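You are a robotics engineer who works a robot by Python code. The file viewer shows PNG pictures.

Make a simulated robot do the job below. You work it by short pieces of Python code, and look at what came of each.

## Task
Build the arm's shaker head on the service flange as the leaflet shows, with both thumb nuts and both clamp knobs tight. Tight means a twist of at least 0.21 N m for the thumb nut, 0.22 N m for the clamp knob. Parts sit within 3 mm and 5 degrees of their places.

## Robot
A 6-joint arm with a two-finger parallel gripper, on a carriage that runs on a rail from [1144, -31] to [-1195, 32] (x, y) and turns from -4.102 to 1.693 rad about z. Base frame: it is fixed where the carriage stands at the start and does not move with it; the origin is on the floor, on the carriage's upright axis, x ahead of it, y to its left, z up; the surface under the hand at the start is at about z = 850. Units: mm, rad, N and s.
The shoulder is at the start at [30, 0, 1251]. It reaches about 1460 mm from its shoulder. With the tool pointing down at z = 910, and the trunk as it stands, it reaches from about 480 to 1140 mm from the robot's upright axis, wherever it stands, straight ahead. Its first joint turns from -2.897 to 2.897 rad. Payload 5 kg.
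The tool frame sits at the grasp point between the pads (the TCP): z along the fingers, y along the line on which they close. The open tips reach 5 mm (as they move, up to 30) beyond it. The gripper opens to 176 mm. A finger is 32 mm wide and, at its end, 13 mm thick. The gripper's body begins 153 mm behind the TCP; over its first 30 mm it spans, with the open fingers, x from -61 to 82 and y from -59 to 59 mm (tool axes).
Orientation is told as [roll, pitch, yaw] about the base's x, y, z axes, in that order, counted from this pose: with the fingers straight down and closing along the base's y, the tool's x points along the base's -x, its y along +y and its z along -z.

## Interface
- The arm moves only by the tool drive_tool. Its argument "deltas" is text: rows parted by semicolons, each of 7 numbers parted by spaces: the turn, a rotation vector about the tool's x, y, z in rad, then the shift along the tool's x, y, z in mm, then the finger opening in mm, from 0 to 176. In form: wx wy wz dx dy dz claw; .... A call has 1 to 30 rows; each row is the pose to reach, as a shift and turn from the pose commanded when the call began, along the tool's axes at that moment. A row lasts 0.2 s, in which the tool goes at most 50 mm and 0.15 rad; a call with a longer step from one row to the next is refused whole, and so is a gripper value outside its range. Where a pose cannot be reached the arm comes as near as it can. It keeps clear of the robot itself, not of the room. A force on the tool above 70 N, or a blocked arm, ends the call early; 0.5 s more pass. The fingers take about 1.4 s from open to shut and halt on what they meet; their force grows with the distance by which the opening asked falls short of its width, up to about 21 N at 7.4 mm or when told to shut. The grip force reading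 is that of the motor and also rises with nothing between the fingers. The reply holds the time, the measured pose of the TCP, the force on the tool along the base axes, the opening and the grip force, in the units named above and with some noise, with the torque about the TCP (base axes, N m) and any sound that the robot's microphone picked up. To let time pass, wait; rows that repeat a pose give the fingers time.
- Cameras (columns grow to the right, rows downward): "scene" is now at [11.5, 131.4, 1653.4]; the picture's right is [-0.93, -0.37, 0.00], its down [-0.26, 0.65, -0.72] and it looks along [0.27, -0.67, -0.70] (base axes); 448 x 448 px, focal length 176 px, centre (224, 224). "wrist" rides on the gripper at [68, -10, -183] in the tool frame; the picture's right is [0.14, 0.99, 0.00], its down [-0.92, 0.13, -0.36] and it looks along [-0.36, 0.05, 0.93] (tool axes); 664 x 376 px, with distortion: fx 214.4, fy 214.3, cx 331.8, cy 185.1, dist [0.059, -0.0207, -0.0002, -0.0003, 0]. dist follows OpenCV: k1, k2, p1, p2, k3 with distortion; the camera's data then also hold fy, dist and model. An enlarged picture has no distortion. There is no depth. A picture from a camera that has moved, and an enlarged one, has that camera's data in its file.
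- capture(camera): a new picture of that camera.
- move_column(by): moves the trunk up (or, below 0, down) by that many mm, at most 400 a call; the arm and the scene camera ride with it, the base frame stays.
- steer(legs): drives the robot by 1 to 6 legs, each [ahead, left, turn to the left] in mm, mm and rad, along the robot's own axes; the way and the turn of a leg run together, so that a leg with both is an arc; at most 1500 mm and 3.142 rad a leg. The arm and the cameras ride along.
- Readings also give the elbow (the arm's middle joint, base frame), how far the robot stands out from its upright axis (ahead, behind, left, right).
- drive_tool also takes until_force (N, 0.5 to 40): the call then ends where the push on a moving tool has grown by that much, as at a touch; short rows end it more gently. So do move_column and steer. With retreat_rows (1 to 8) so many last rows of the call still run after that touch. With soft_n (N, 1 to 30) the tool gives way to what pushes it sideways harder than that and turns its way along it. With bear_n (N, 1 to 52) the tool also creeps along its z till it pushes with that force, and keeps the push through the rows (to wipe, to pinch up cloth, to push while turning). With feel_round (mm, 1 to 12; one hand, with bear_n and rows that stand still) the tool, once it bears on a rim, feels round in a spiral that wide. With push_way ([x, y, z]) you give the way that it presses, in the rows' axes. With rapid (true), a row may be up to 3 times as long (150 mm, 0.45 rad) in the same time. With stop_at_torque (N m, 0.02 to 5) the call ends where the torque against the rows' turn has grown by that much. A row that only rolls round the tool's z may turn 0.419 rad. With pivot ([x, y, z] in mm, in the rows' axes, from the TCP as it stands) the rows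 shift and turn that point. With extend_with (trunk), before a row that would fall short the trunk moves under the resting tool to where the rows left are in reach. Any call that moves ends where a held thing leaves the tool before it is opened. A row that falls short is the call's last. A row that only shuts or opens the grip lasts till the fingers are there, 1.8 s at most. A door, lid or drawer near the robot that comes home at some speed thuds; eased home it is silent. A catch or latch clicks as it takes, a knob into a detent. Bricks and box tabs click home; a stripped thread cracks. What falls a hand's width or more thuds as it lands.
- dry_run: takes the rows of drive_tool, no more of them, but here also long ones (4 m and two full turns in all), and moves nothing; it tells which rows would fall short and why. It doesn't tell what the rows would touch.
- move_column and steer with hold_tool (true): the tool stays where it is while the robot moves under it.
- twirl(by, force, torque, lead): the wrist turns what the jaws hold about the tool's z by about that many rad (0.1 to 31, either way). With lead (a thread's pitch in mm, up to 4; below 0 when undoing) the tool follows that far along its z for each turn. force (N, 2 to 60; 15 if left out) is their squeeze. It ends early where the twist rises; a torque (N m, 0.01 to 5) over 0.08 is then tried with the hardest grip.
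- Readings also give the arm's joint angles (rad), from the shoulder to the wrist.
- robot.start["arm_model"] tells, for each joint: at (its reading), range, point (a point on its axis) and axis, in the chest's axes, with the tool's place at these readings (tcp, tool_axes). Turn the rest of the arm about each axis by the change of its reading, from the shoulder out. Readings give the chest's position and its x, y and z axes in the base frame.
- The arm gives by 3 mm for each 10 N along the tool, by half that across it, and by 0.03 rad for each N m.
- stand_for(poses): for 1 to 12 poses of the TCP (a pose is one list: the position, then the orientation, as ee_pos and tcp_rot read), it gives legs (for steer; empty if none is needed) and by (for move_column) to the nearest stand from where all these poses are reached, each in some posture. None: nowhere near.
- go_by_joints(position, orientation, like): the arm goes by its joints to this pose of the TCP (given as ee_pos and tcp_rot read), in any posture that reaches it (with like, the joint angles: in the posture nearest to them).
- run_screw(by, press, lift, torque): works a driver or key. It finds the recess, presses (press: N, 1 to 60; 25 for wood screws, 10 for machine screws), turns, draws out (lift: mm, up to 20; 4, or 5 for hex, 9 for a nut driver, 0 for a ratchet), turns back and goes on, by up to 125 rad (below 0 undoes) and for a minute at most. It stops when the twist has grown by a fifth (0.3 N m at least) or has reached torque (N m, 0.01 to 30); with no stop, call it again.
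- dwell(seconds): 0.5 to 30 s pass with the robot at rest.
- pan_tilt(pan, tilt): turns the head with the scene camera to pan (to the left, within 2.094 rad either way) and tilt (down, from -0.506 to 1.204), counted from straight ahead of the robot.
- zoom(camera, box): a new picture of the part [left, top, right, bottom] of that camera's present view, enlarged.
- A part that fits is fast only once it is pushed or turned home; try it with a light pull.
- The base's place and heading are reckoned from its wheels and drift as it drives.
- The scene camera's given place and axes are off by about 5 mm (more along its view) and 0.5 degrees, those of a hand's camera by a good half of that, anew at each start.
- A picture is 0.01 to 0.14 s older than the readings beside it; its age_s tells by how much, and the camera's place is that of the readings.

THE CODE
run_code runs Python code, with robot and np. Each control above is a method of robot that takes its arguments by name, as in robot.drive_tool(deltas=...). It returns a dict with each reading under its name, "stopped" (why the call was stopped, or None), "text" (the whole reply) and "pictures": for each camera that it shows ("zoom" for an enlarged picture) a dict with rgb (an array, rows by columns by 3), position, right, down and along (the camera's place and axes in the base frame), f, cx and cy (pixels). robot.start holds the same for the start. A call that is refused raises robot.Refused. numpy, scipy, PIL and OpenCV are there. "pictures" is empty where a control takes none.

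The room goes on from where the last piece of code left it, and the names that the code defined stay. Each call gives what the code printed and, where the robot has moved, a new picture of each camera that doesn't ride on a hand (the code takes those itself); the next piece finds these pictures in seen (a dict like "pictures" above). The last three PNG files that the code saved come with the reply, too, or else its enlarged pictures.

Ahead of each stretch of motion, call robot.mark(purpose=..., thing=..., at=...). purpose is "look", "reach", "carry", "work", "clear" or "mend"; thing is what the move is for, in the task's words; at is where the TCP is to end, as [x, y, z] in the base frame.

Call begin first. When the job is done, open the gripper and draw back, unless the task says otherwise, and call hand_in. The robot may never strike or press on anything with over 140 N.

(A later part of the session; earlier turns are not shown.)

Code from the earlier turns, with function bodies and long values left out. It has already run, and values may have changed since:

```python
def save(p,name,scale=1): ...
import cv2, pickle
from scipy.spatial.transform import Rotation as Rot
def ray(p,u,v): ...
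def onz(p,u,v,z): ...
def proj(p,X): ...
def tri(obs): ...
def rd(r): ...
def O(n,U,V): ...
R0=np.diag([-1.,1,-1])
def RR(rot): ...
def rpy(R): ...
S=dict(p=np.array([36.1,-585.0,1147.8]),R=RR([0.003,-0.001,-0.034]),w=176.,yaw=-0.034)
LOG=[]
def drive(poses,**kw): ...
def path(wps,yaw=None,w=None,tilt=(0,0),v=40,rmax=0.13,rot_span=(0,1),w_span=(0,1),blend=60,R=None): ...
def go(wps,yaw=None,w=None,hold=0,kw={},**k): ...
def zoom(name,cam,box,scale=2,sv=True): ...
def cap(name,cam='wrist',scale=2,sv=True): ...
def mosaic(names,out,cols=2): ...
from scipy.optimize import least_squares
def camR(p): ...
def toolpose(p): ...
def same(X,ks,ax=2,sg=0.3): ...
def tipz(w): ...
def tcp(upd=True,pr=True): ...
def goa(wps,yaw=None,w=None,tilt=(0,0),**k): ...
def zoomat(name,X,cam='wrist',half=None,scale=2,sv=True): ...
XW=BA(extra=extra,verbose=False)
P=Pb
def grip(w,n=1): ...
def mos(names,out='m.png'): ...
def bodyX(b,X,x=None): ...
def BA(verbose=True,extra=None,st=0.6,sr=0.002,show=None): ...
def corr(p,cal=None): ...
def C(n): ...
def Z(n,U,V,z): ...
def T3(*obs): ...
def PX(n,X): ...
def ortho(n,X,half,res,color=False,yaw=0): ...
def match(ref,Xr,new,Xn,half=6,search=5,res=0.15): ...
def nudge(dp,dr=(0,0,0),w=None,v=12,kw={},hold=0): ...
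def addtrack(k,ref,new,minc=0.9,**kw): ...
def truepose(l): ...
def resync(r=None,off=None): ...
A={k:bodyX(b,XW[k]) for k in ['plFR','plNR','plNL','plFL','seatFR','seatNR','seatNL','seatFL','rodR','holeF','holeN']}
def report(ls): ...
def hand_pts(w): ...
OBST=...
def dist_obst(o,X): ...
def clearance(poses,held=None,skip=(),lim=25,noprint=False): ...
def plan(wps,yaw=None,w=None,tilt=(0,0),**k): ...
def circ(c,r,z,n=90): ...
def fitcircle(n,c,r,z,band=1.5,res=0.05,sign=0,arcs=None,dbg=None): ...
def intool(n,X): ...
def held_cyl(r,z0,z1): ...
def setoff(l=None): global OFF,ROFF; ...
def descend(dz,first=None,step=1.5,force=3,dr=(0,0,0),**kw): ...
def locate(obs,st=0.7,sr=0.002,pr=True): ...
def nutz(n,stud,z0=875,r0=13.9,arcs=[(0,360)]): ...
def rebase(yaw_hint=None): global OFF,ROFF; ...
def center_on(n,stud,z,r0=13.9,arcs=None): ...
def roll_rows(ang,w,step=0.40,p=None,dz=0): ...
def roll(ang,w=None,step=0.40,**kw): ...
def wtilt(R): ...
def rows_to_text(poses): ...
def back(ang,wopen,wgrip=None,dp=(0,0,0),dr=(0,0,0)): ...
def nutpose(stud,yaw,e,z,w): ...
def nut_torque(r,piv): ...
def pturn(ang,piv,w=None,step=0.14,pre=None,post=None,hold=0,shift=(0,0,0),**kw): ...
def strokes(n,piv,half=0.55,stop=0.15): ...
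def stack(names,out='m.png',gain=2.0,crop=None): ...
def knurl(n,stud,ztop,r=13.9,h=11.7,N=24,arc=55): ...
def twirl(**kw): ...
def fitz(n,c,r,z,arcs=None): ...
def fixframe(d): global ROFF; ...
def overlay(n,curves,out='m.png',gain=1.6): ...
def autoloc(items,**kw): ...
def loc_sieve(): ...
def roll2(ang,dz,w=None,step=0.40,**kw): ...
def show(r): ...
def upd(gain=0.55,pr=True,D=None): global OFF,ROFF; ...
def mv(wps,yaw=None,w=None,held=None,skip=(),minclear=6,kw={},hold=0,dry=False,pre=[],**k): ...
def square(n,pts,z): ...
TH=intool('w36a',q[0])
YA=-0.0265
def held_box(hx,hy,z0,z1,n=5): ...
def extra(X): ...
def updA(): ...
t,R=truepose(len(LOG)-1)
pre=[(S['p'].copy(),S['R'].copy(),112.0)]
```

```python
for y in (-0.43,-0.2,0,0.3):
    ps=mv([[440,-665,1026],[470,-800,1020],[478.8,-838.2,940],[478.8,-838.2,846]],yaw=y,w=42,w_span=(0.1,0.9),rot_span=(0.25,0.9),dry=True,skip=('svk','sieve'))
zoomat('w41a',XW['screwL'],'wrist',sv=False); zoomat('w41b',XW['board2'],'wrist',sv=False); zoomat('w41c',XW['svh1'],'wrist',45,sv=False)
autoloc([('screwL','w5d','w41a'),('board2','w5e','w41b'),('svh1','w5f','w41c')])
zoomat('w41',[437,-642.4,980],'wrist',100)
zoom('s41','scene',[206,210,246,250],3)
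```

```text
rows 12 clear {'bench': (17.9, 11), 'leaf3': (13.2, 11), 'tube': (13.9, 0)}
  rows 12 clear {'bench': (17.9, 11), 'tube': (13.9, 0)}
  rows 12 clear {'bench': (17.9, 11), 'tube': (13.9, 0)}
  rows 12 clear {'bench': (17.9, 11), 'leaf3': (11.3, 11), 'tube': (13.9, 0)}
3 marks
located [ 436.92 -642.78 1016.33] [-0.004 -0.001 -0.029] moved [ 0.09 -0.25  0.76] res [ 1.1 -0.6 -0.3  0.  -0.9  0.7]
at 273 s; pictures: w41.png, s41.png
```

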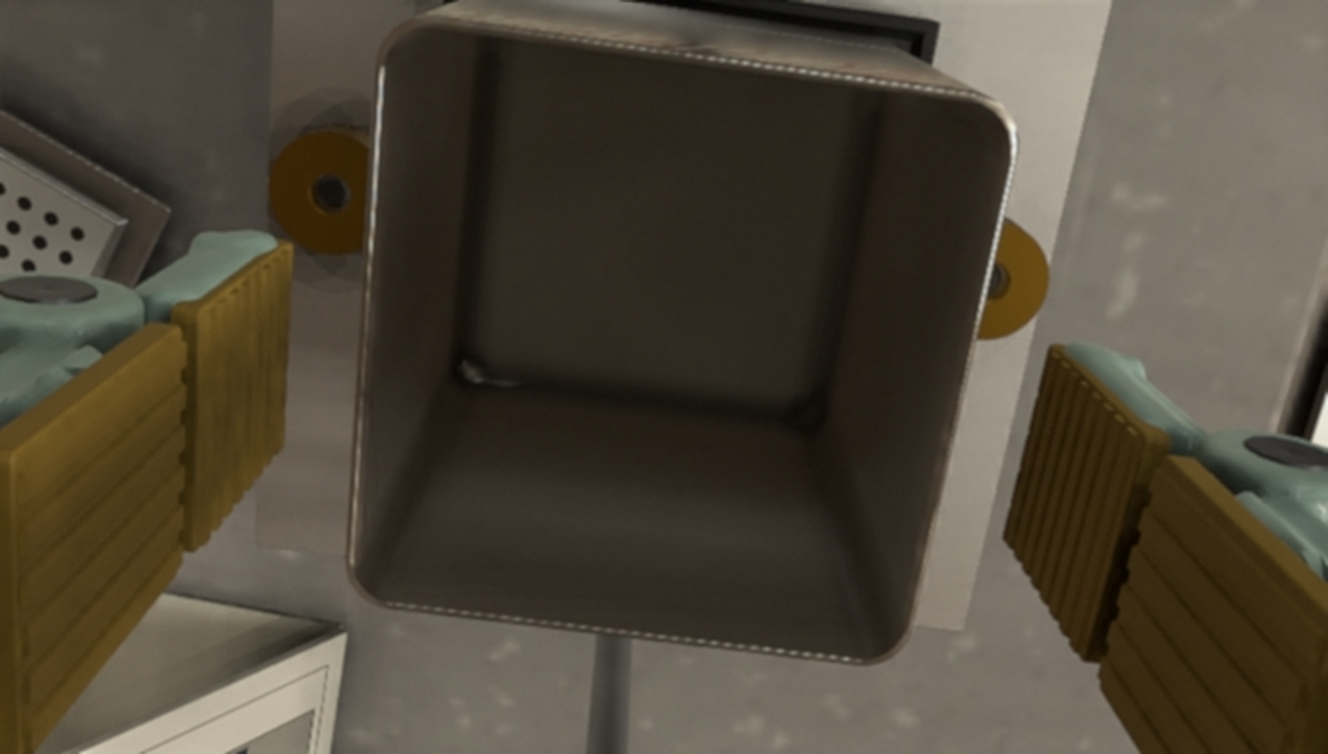

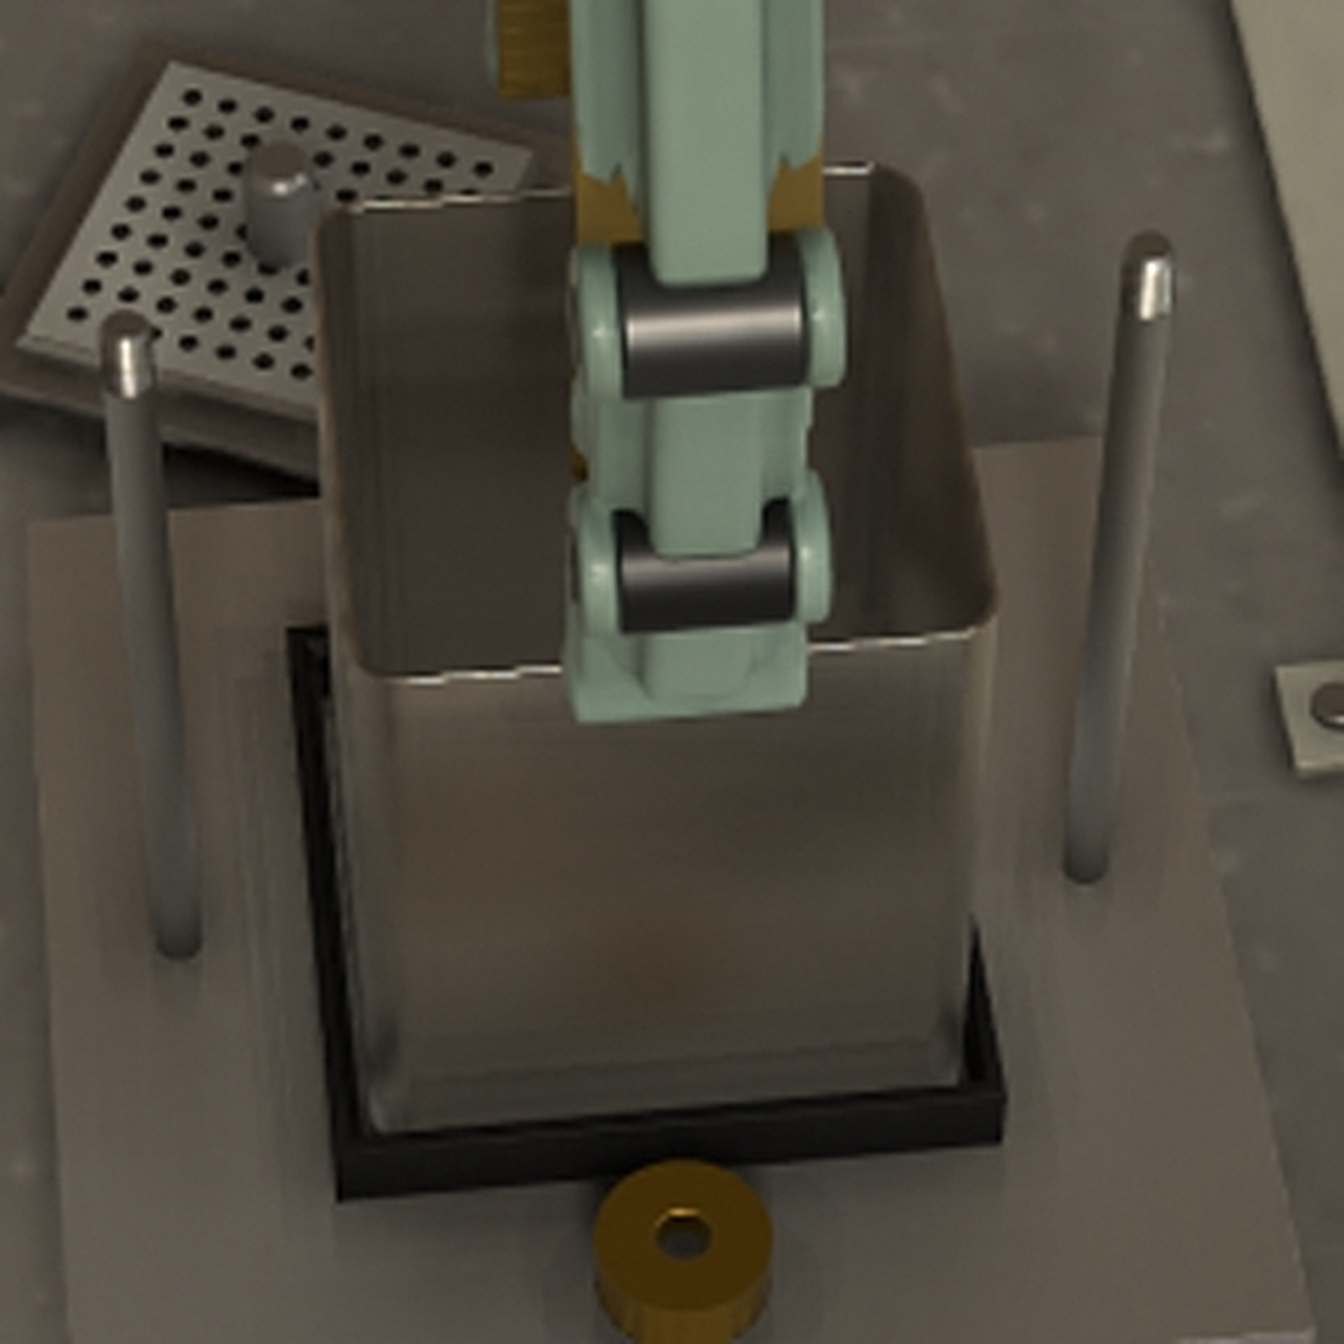

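```python
for z in (979,980,981):
    print(square('w41',[(480,20),(950,86),(1014,170),(921,600),(850,663),(400,609),(347,560),(376,90)],z))
    print(square('s41',[(360,207),(865,163),(928,205),(995,580),(960,638),(410,686),(350,620),(313,245)],z))
print(PX('s41',A['rodR']),PX('s41',A['rodL']))
r=mv([[440,-665,1026],[470,-800,1020],[478.8,-838.2,940],[478.8,-838.2,880]],yaw=-0.2,w=42,w_span=(0.1,0.9),rot_span=(0.25,0.9))
zoomat('w42',[478.8,-838.2,818],'wrist',90)
zoom('s42','scene',[206,210,246,250],3)
```

```text
(array([ 436.148, -642.361,  979.   ]), -0.026, 96.51, 96.21, array([-0.002,  0.005, -0.001, -0.002]))
(array([ 435.72, -642.89,  979.  ]), -0.0234, 95.6, 95.87, array([ 0.012, -0.013,  0.004, -0.003]))
(array([ 435.851, -642.396,  980.   ]), -0.026, 96.07, 95.77, array([-0.002,  0.005, -0.001, -0.002]))
(array([ 435.844, -642.031,  980.   ]), -0.0234, 95.46, 95.73, array([ 0.012, -0.013,  0.004, -0.003]))
(array([ 435.555, -642.432,  981.   ]), -0.026, 95.63, 95.33, array([-0.002,  0.005, -0.001, -0.002]))
(array([ 435.969, -641.172,  981.   ]), -0.0234, 95.31, 95.59, array([ 0.012, -0.013,  0.004, -0.003]))
[[1152.6  246.7]] [[126.  324.3]]
  rows 11 clear {'svk': (17.6, 10), 'tube': (13.8, 4)}
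t 275.3  ee [476.8, -835.9, 879.3] F [-0.3, -0.2, -0.9] T [-0.01, 0.0, 0.02] w 42.0 0.1 
  est [ 477.04 -836.66  879.29] tilt [ 0.004 -0.001] yaw -0.2002 meas off [-1.25  1.5   0.57]
at 275 s; pictures: scene, w42.png, s42.png
```

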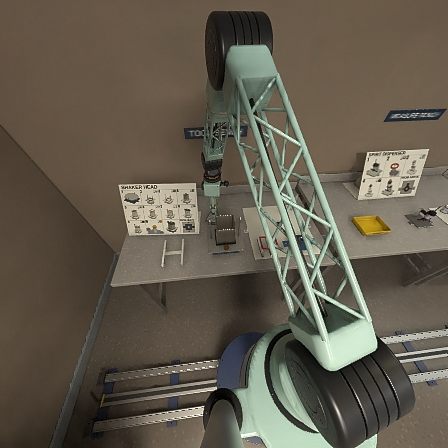

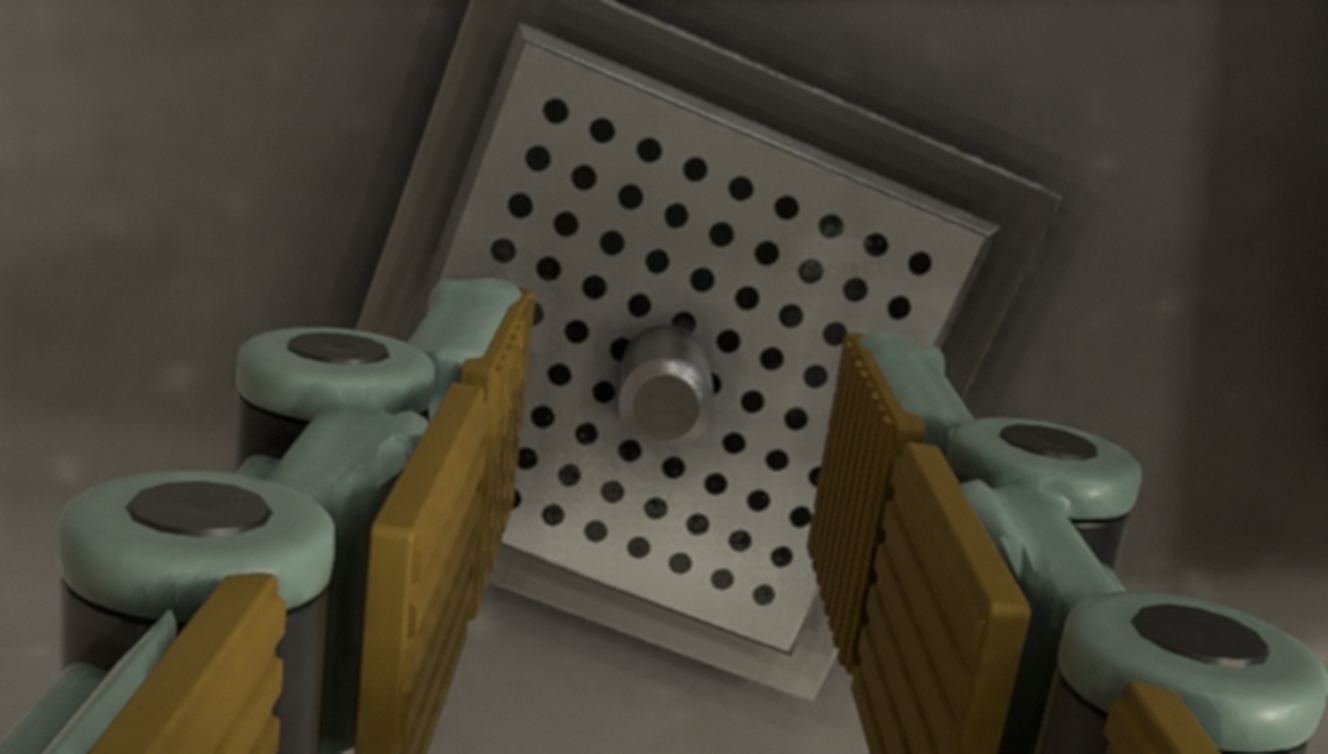

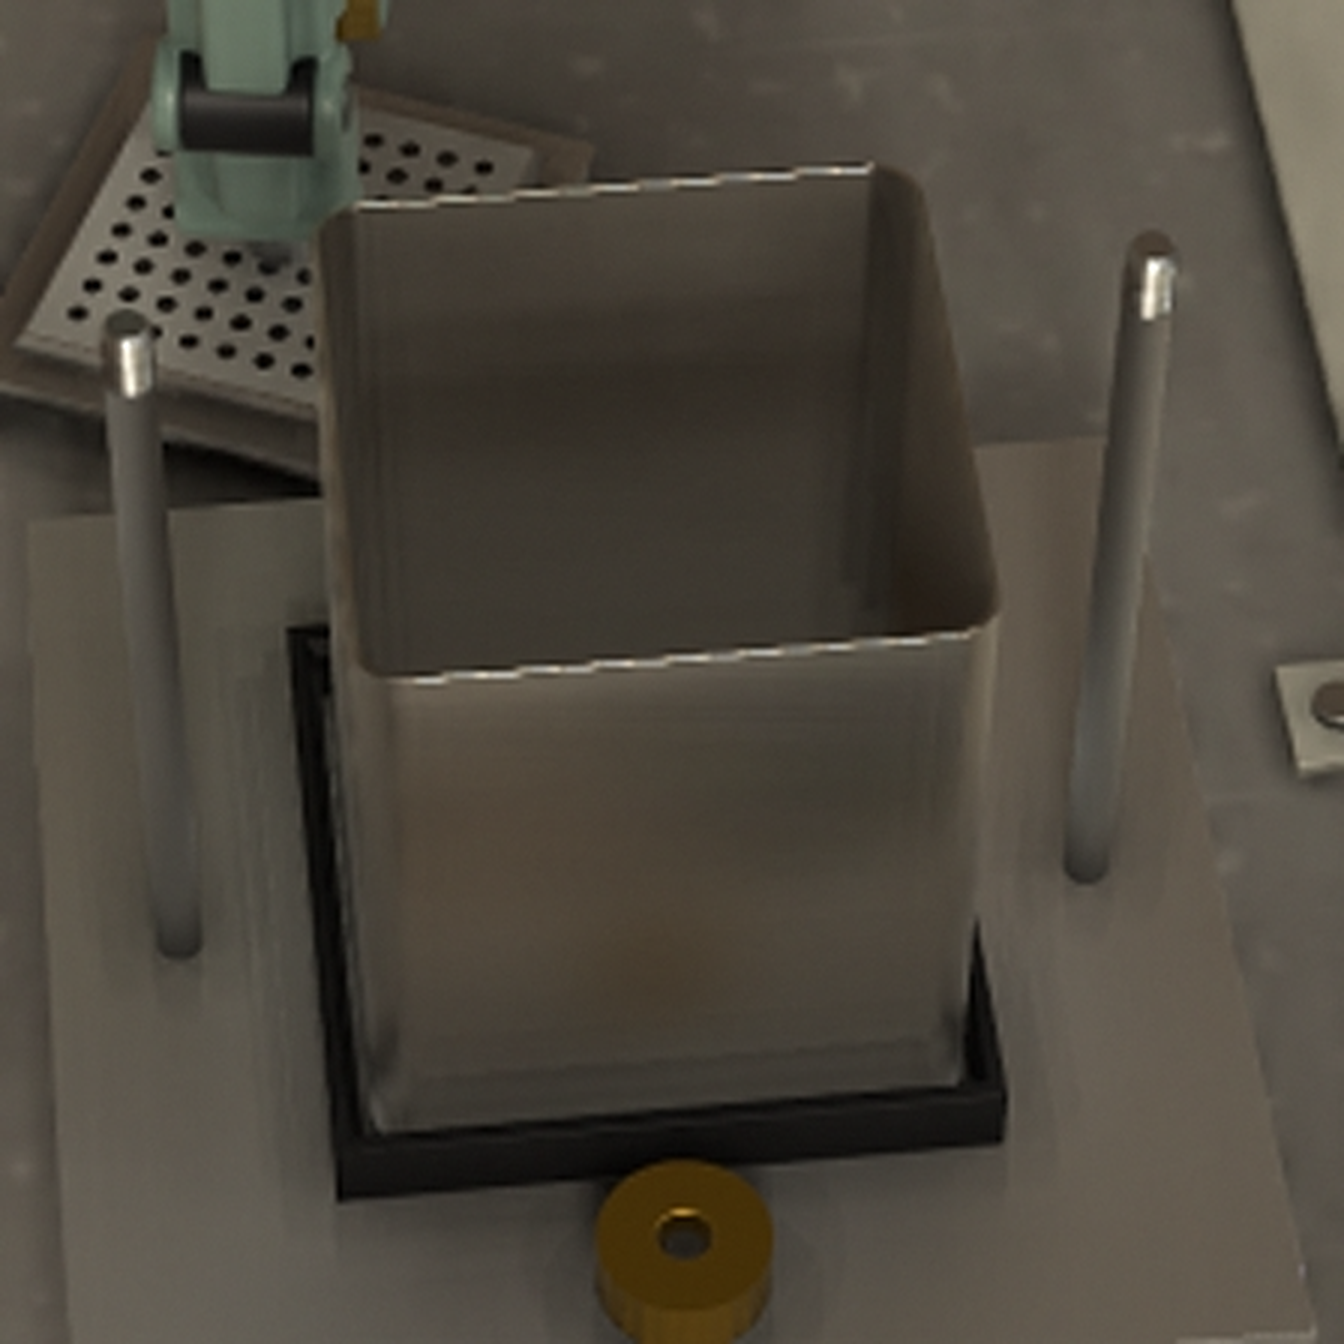

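```python
TC=np.array([435.9,-642.3,979.8]); TY=-0.025
H=np.array([XW[k] for k in ('svh1','svh2','svh3','svh4')]); svc=H.mean(0); e1=((H[2]-H[1])+(H[3]-H[0]))/2; e2=((H[1]-H[0])+(H[2]-H[3]))/2
pitch=(np.linalg.norm(e1)+np.linalg.norm(e2))/16; svyaw=(np.arctan2(e1[1],e1[0])+np.arctan2(e2[1],e2[0])-np.pi/2)/2
print(svc,pitch,svyaw)
GRID=np.array([(i*pitch,j*pitch,0) for i in range(-4,5) for j in range(-4,5) if max(abs(i),abs(j))>1])
def holes(n,c,Rm,rad=2.6):
    im=cv2.GaussianBlur(np.asarray(P[n]['rgb']).astype(np.float32).mean(2),(0,0),0.6); cam=C(n); out=[]
    g=np.arange(-3.4,3.41,0.1); gx,gy=np.meshgrid(g,g); rr=np.hypot(gx,gy)
    for b in GRID:
        o=np.zeros(2); ok=True
        for it in range(3):
            pts=c+(np.stack([gx+b[0]+o[0],gy+b[1]+o[1],0*gx],-1).reshape(-1,3))@Rm.T
            uv=(proj(cam,pts)-0.5).astype(np.float32).reshape(len(g),len(g),2)
            if uv.min()<0 or uv[...,0].max()>im.shape[1]-1 or uv[...,1].max()>im.shape[0]-1: ok=False;break
            v=cv2.remap(im,uv[...,0],uv[...,1],cv2.INTER_LINEAR); bg=np.median(v[(rr>2.6)&(rr<3.4)]); lo=np.percentile(v[rr<3],8)
            wt=np.clip((bg-v)/(bg-lo+1e-6)-0.35,0,0.3)*(rr<3.2)
            if wt.sum()<1: ok=False;break
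            o=o+np.array([(wt*gx).sum(),(wt*gy).sum()])/wt.sum()
        if ok and lo<0.75*bg and v[(rr>2.6)&(rr<3.4)].std()<0.09*bg and abs(wt.sum()/0.3*0.01-np.pi*1.85**2)<3.5:
            out.append((b,proj(cam,c+Rm@(b+[o[0],o[1],0]))[0]))
    return out
def sievepose(n,c,Rm,st=0.004):
    for it in range(2):
        h=holes(n,c,Rm); B=np.array([a for a,b in h]); U=np.array([b for a,b in h]); cam=C(n)
        f=least_squares(lambda x:np.r_[((proj(cam,c+x[:3]+B@(Rot.from_rotvec(x[3:]).as_matrix()@Rm).T)-U)/0.3).ravel(),x[3:5]/st],np.zeros(6),x_scale=[1,1,1,.01,.01,.01],loss='soft_l1')
        c=c+f.x[:3]; Rm=Rot.from_rotvec(f.x[3:]).as_matrix()@Rm
    print('sieve',len(h),'holes',c.round(2),Rot.from_matrix(Rm).as_euler('xyz').round(4),'res',np.abs(f.fun[:-2]*0.3).mean().round(2))
    return c,Rm
Rz=lambda a:Rot.from_rotvec([0,0,a]).as_matrix()
locate([(XW['svh1'],'w42',555,110),(XW['svh2'],'w42',920,262),(XW['svh3'],'w42',763,594)],st=1.0)
c,Rm=sievepose('w42',svc,Rz(svyaw))
print(T3(('w42',666,407),('s41',279,161)),fitcircle('w42',[478.8,-838.2],5,836.5,band=1.0))
for z in (809,810,811): print(z,[np.round(Rm.T@(Z('w42',*u,z)-c),2) for u in ((1061,197),(815,699))])
print([np.round(Rm.T@(Z('w42',*u,c[2])-c),2) for u in ((521,39),(987,236),(790,651))])
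```

```text
[ 478.963 -838.492  813.767] 7.599279838525485 -0.45538816025203294
located [ 477.4  -837.19  879.45] [ 0.004  0.    -0.2  ] moved [ 0.36 -0.53  0.15] res [-0.5 -0.3 -0.1  0.6  0.5 -0.2]
sieve 52 holes [ 479.19 -838.42  813.74] [-0.001 -0.002 -0.456] res 0.1
(array([ 478.967, -838.358,  835.998]), [0.17, 0.17]) (array([ 479.091, -838.405,  836.5  ]), 4.89, 0.059, 120)
809 [array([-47.68,  47.33,  -4.61]), array([47.06, 47.88, -4.79])]
810 [array([-47.74,  47.04,  -3.61]), array([46.63, 47.58, -3.79])]
811 [array([-47.79,  46.75,  -2.61]), array([46.19, 47.29, -2.78])]
[array([-38.17, -38.83,   0.04]), array([-38.25,  38.11,   0.1 ]), array([38.26, 38.74, -0.04])]
at 275 s; pictures: none, as the robot has not moved
```

```python
SVC=c.copy(); SVR=Rz(-0.456)
r=mv([[479.1,-838.4,860],[479.1,-838.4,846]],w=30,skip=('svk','sieve'),v=18)
zoomat('w43',[478.8,-838.2,818],'wrist',90,sv=False)
c2,R2=sievepose('w43',SVC,SVR); print('hand error',(SVC-c2).round(2), 'true',(truepose(len(LOG)-1)[0]+SVC-c2).round(2))
r=grip(4)
zoomat('w44',[478.8,-838.2,818],'wrist',100)
zoomat('s44',[478.8,-838.2,830],'scene',16,3)
```

```text
rows 2 clear {'bench': (18.1, 1)}
t 276.3  ee [478.7, -839.8, 845.2] F [-0.5, -0.2, -1.2] T [0.06, -0.03, 0.0] w 30.0 0.0 
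  est [ 479.26 -838.95  845.3 ] tilt [0.001 0.   ] yaw -0.1988 meas off [ 0.1  -0.62 -0.21]
sieve 27 holes [ 478.99 -838.6   812.97] [ 0.     0.    -0.456] res 0.15
hand error [0.19 0.18 0.77] true [ 479.45 -838.77  846.07]
t 277.1  ee [478.7, -839.4, 845.6] F [1.3, 0.3, 0.2] T [0.0, 0.01, 0.06] w 13.9 18.5 mean force: [0.1, -0.24, -0.2]
at 277 s; pictures: scene, w44.png, s44.png
```

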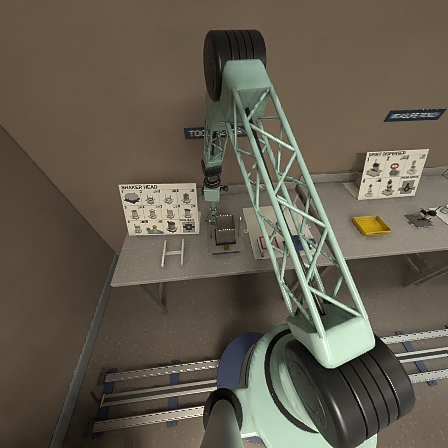

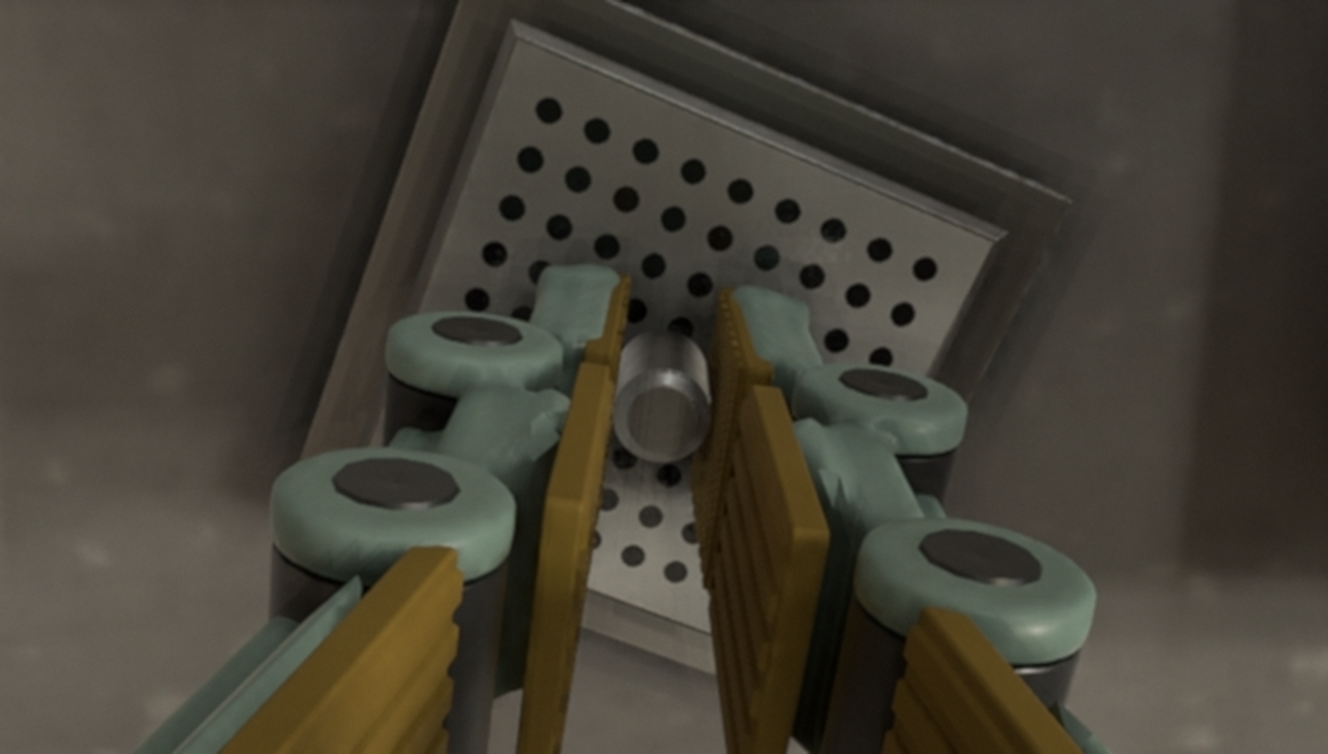

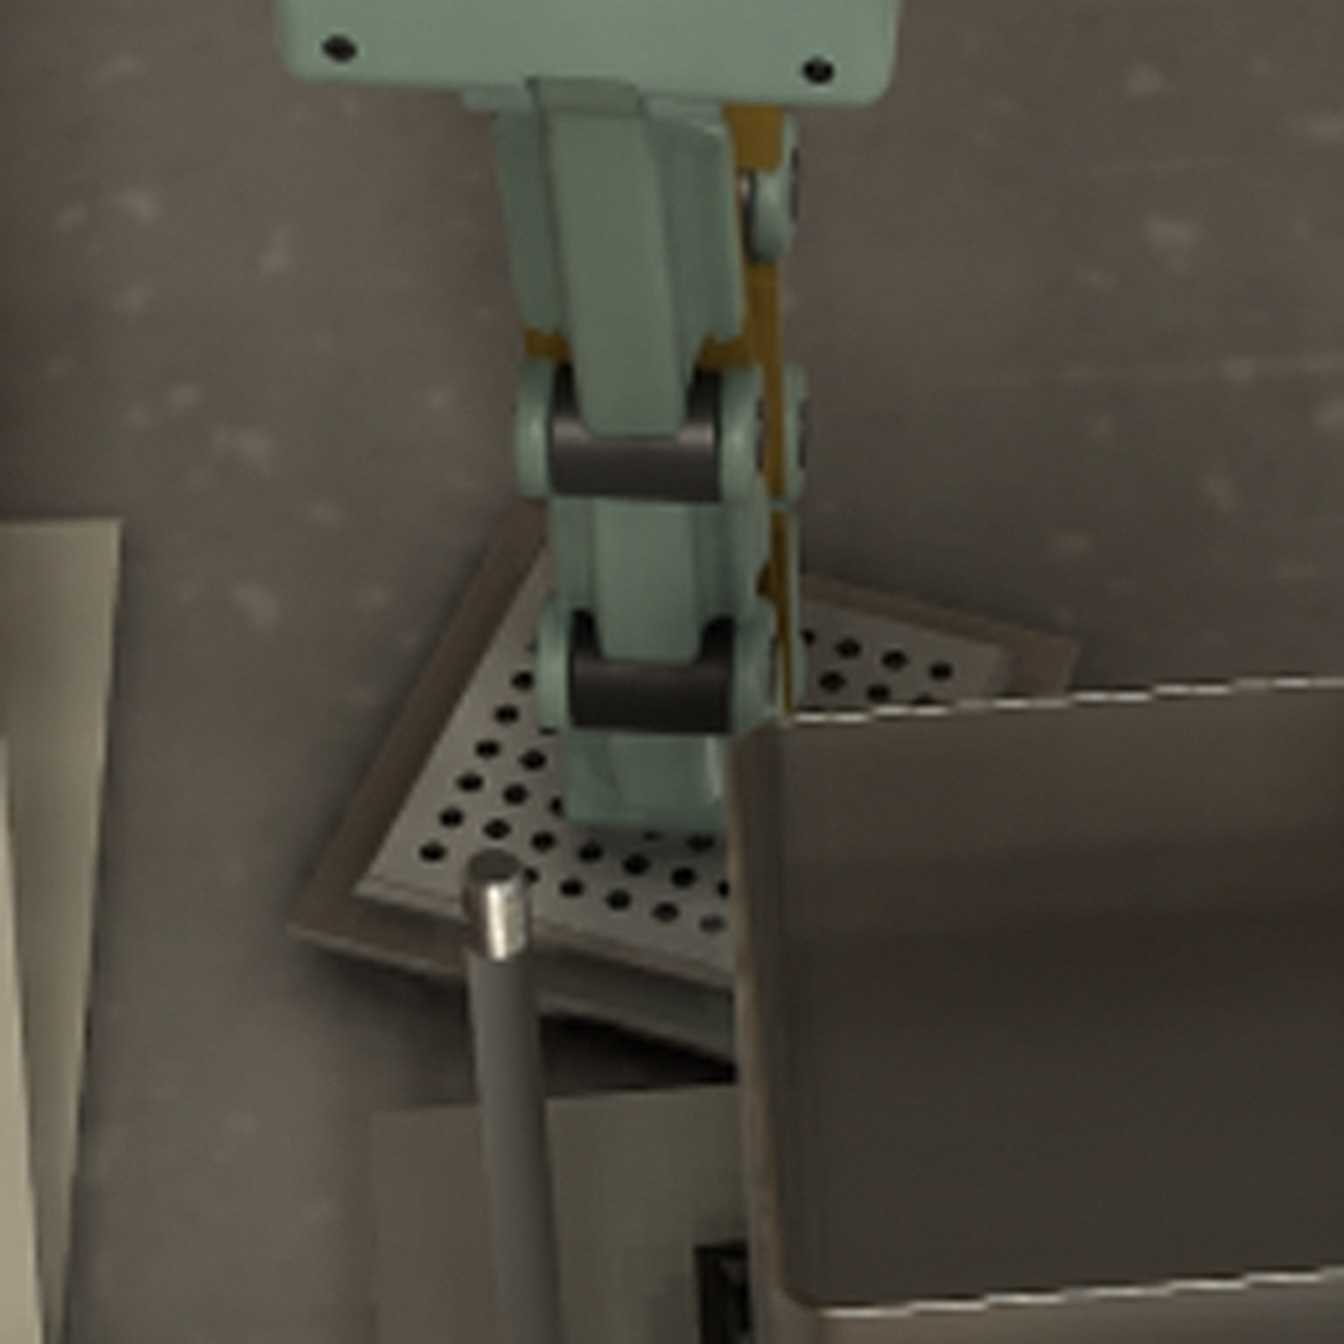

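```python
upd()
c2,R2=sievepose('w44',SVC,SVR); t,R=truepose(len(LOG)-1); SH=R.T@(c2-t); SHR=R.T@R2; print(SH,Rot.from_matrix(R2@R0@R.T).as_rotvec())
OBST.pop('sieve');OBST.pop('svk')
hs=np.array([SH+SHR@np.array([x,y,z]) for z in (-4,-15.7) for x in np.linspace(-47.5,47.5,9) for y in np.linspace(-47.5,47.5,9)])
robot.mark(purpose='carry',thing='sieve',at=[435.9,-642.3,1018])
yt=TY+0.257
r=mv([[479,-838.5,900],[462,-815,1052],[436.2,-700,1052],[436.2,-642.3,1041]],yaw=yt,held=hs,skip=('bench',),rot_span=(0.12,0.65),hold=1)
zoomat('w45',[436,-642.3,1005],'wrist',110)
zoom('s45','scene',[206,204,246,244],3)
```

```text
est [ 479.3  -838.95  845.24] tilt [0.001 0.   ] yaw -0.1984 meas off [ 0.07 -0.21  0.2 ]
sieve 24 holes [ 479.13 -838.87  813.34] [ 0.002 -0.001 -0.456] res 0.09
[ 0.174  0.025 31.893] [ 0.001 -0.001 -0.258]
  rows 14 clear {'rodR': (23.7, 13), 'rodL': (22.3, 10), 'leaf3': (24.9, 0), 'tube': (13.2, 13)}
t 280.1  ee [435.7, -639.7, 1043.9] F [0.0, -0.3, -0.8] T [0.0, 0.0, 0.01] w 13.9 18.7 
  est [ 435.69 -641.18 1042.22] tilt [-0.001  0.002] yaw 0.2306 meas off [-0.66  1.32  1.91]
at 280 s; pictures: scene, w45.png, s45.png
```

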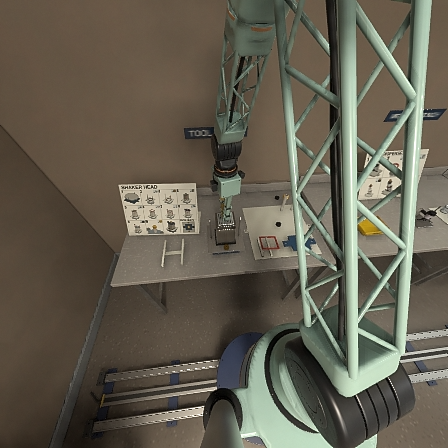

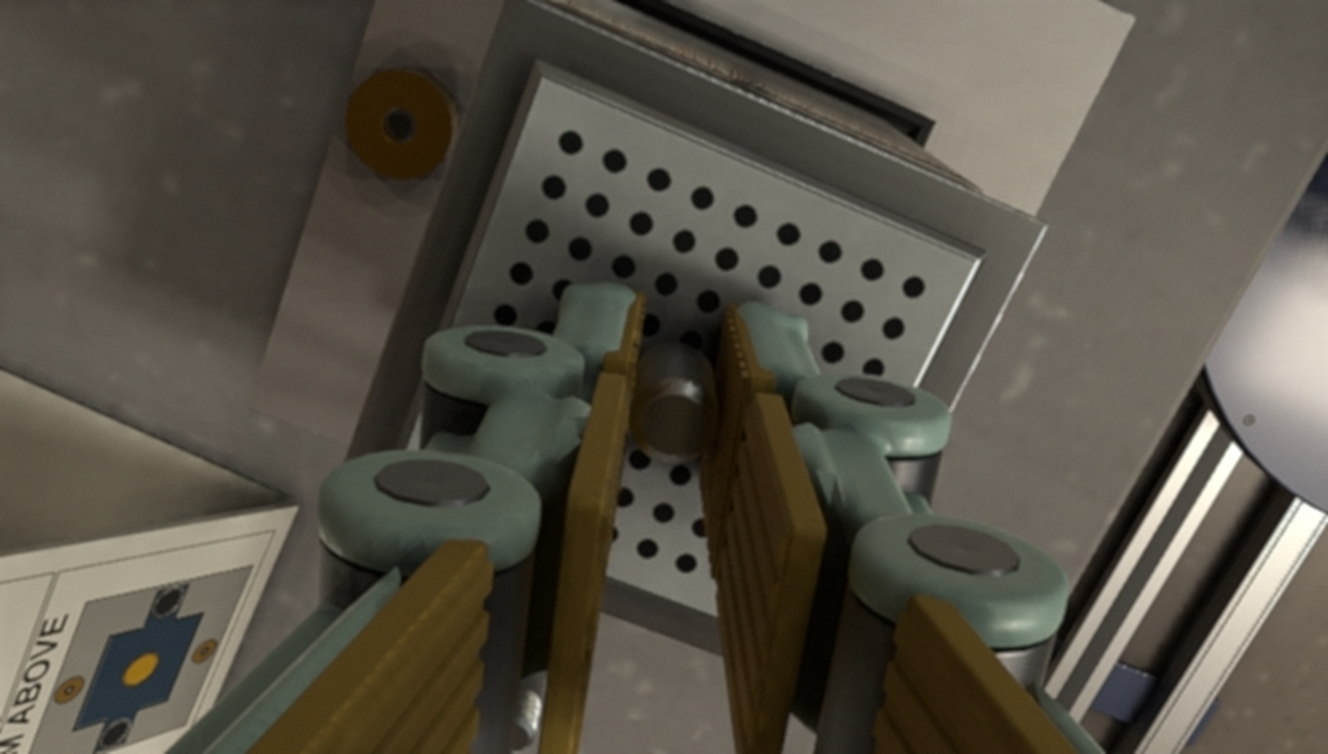

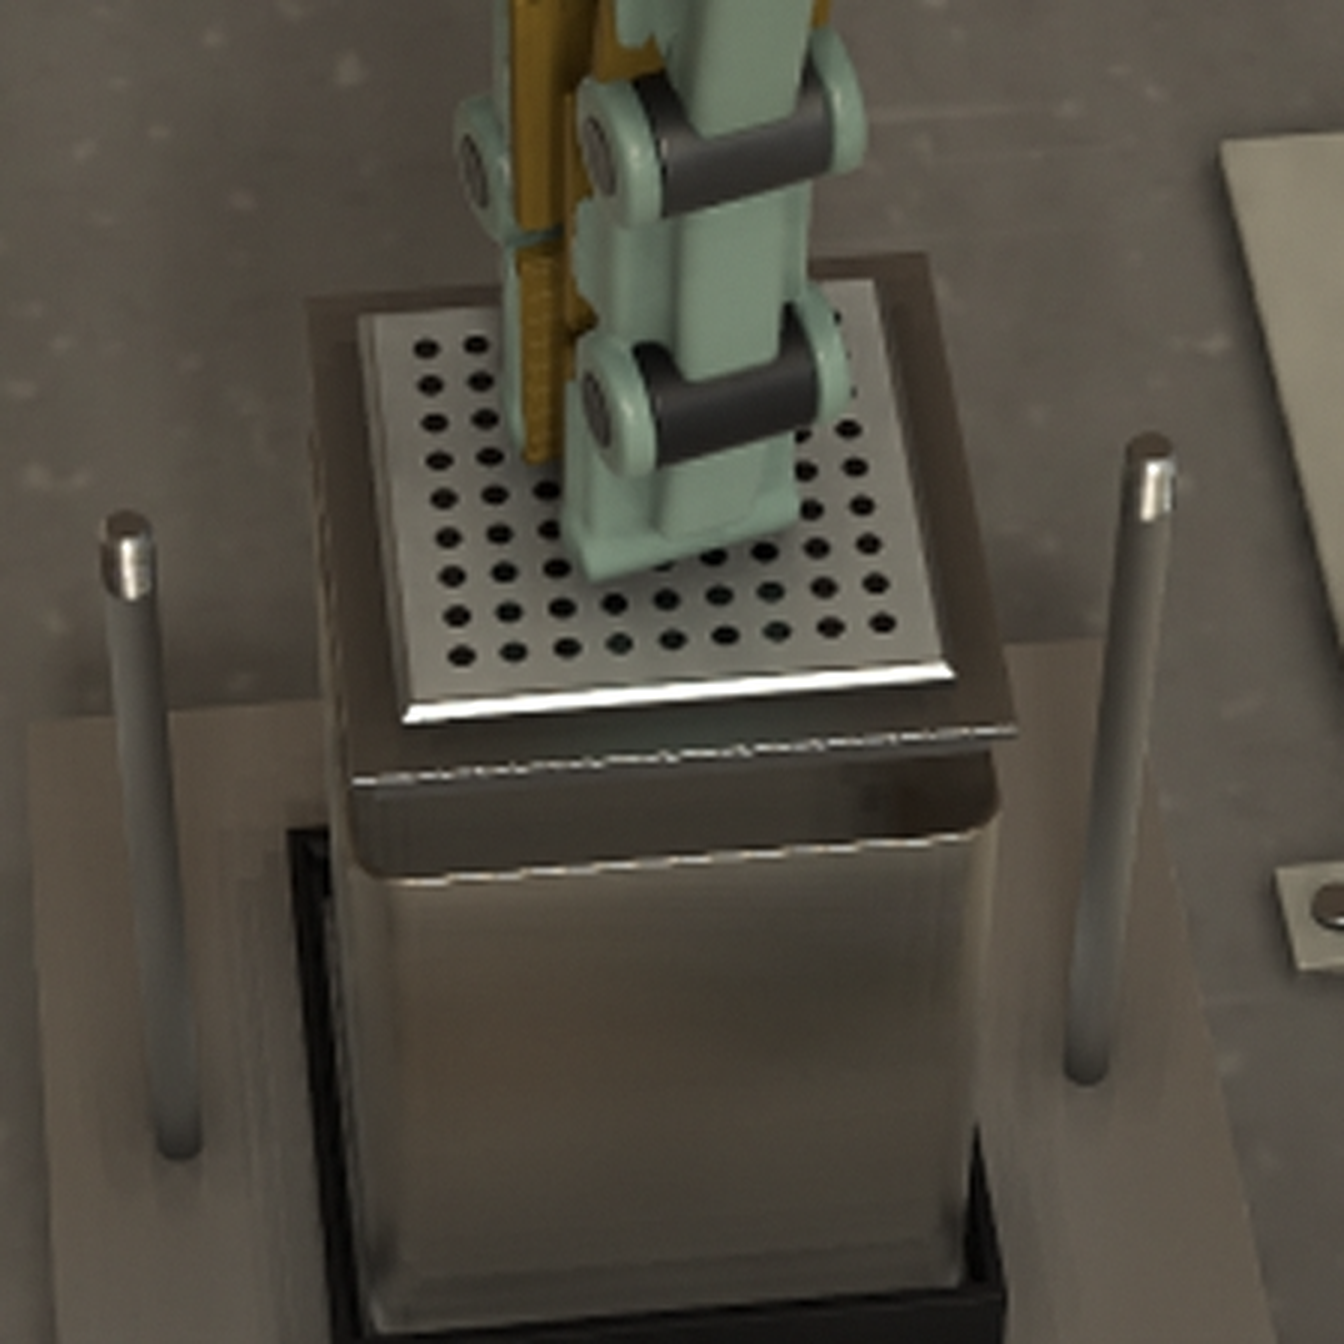

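```python
zoomat('w45a',XW['screwL'],'wrist',sv=False); zoomat('w45b',XW['board2'],'wrist',sv=False); zoomat('w45c',A['rodR'],'wrist',40)
autoloc([('screwL','w5d','w45a'),('board2','w5e','w45b')])
print('nut',Z('w45',400,123,871.8),'rod',fitcircle('w45c',A['rodR'],2.95,1008.5,band=1.2),A['rodR'])
t,R=truepose(len(LOG)-1); c,Rm=sievepose('w45',t+R@SH,R@SHR,st=0.01); print(R.T@(c-t))
c3,R3=sievepose('s45',c,Rm,st=0.003)
for z in (c[2],): print([Z('s45',*u,z).round(2) for u in ((426,348),(461,655),(882,623))])
print(PX('s45',A['rodR']),PX('s45',A['rodL']))
```

```text
1 marks
located [ 435.93 -641.64 1042.  ] [-0.002  0.001  0.231] moved [ 0.24 -0.46 -0.22] res [-0.3 -0. ]
nut [ 434.856 -717.928  871.8  ] rod (array([ 360.35, -640.52, 1008.5 ]), 3.41, 0.075, 84) [ 360.79  -640.566 1008.527]
sieve 21 holes [ 435.73 -641.69 1010.08] [ 0.002 -0.001 -0.027] res 0.08
[ 0.166  0.055 31.926]
sieve 33 holes [ 435.79 -641.16 1010.84] [-0.003  0.002 -0.029] res 0.07
[array([ 465.29, -673.38, 1010.08]), array([ 467.08, -612.43, 1010.08]), array([ 406.24, -610.58, 1010.08])]
[[1151.9  448.1]] [[125.7 525.8]]
at 280 s; pictures: w45c.png
```

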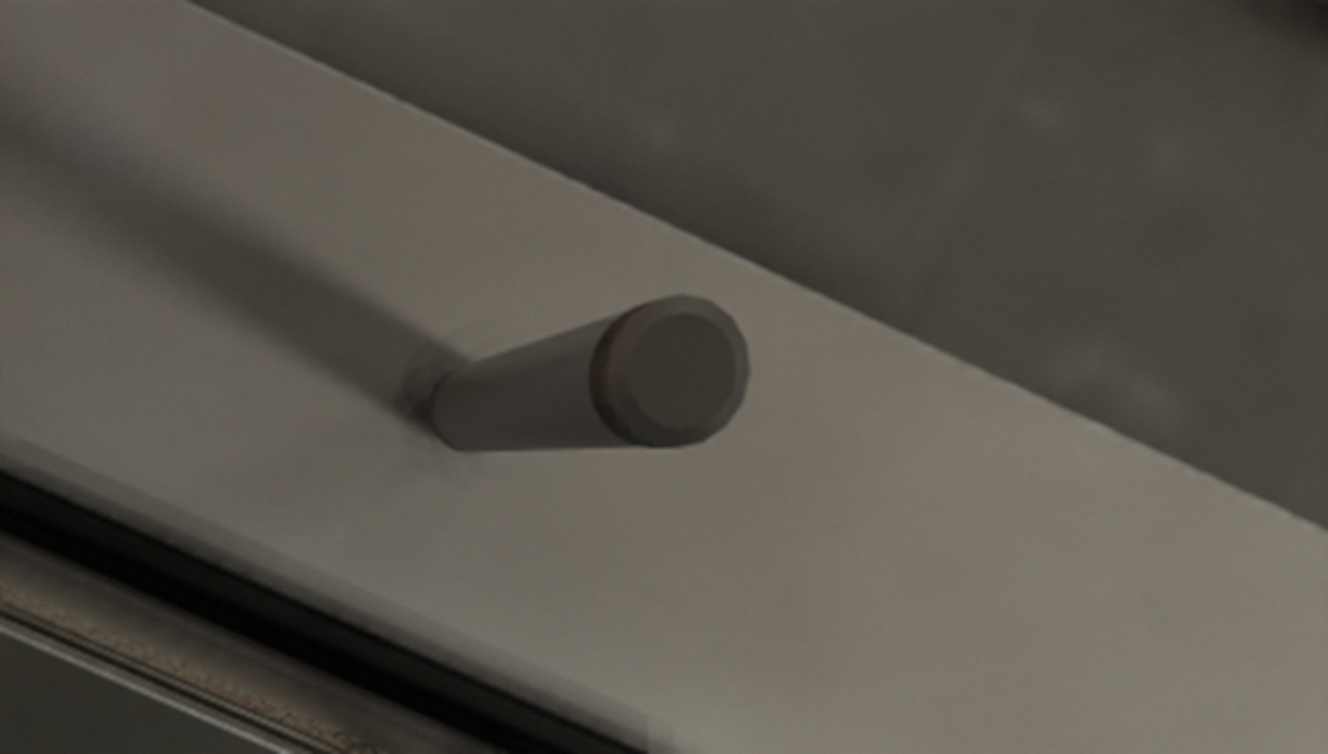

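```python
r=descend(21,first=[0.5,-0.7,-7],step=2.5,force=3,dr=(0,0,0.003))
print(r['text'][-200:])
zoomat('w46',[436,-642.3,985],'wrist',110)
zoom('s46','scene',[206,204,246,244],3)
t,R=truepose(len(LOG)-1); c,Rm=sievepose('w46',t+R@SH,R@SHR,st=0.01); print(R.T@(c-t))
c3,R3=sievepose('s46',c,Rm,st=0.003)
```

```text
t 282.6 stopped in row 9: the force on the tool changed by as much a ee [435.0, -642.5, 1020.7] F [-0.8, -0.2, 0.1] T [-0.01, -0.03, -0.05] w 13.9 18.9 
  est [ 435.88 -642.62 1020.08] tilt [0.001 0.001] yaw 0.2369 meas off [-1.62 -0.24  1.28]
], [0.0, 0.0, 1.0]]
head pan, tilt: [-0.098, 0.867]
stopped in row 9: the force on the tool changed by as much as was asked; the commanded pose now lies on the row's line, as far along as the tool got
sieve 21 holes [ 435.72 -642.59  988.28] [ 0.003 -0.002 -0.024] res 0.08
[ 0.107  0.04  31.8  ]
sieve 34 holes [ 435.55 -642.4   988.69] [ 0.001  0.    -0.023] res 0.08
at 283 s; pictures: scene, w46.png, s46.png
```

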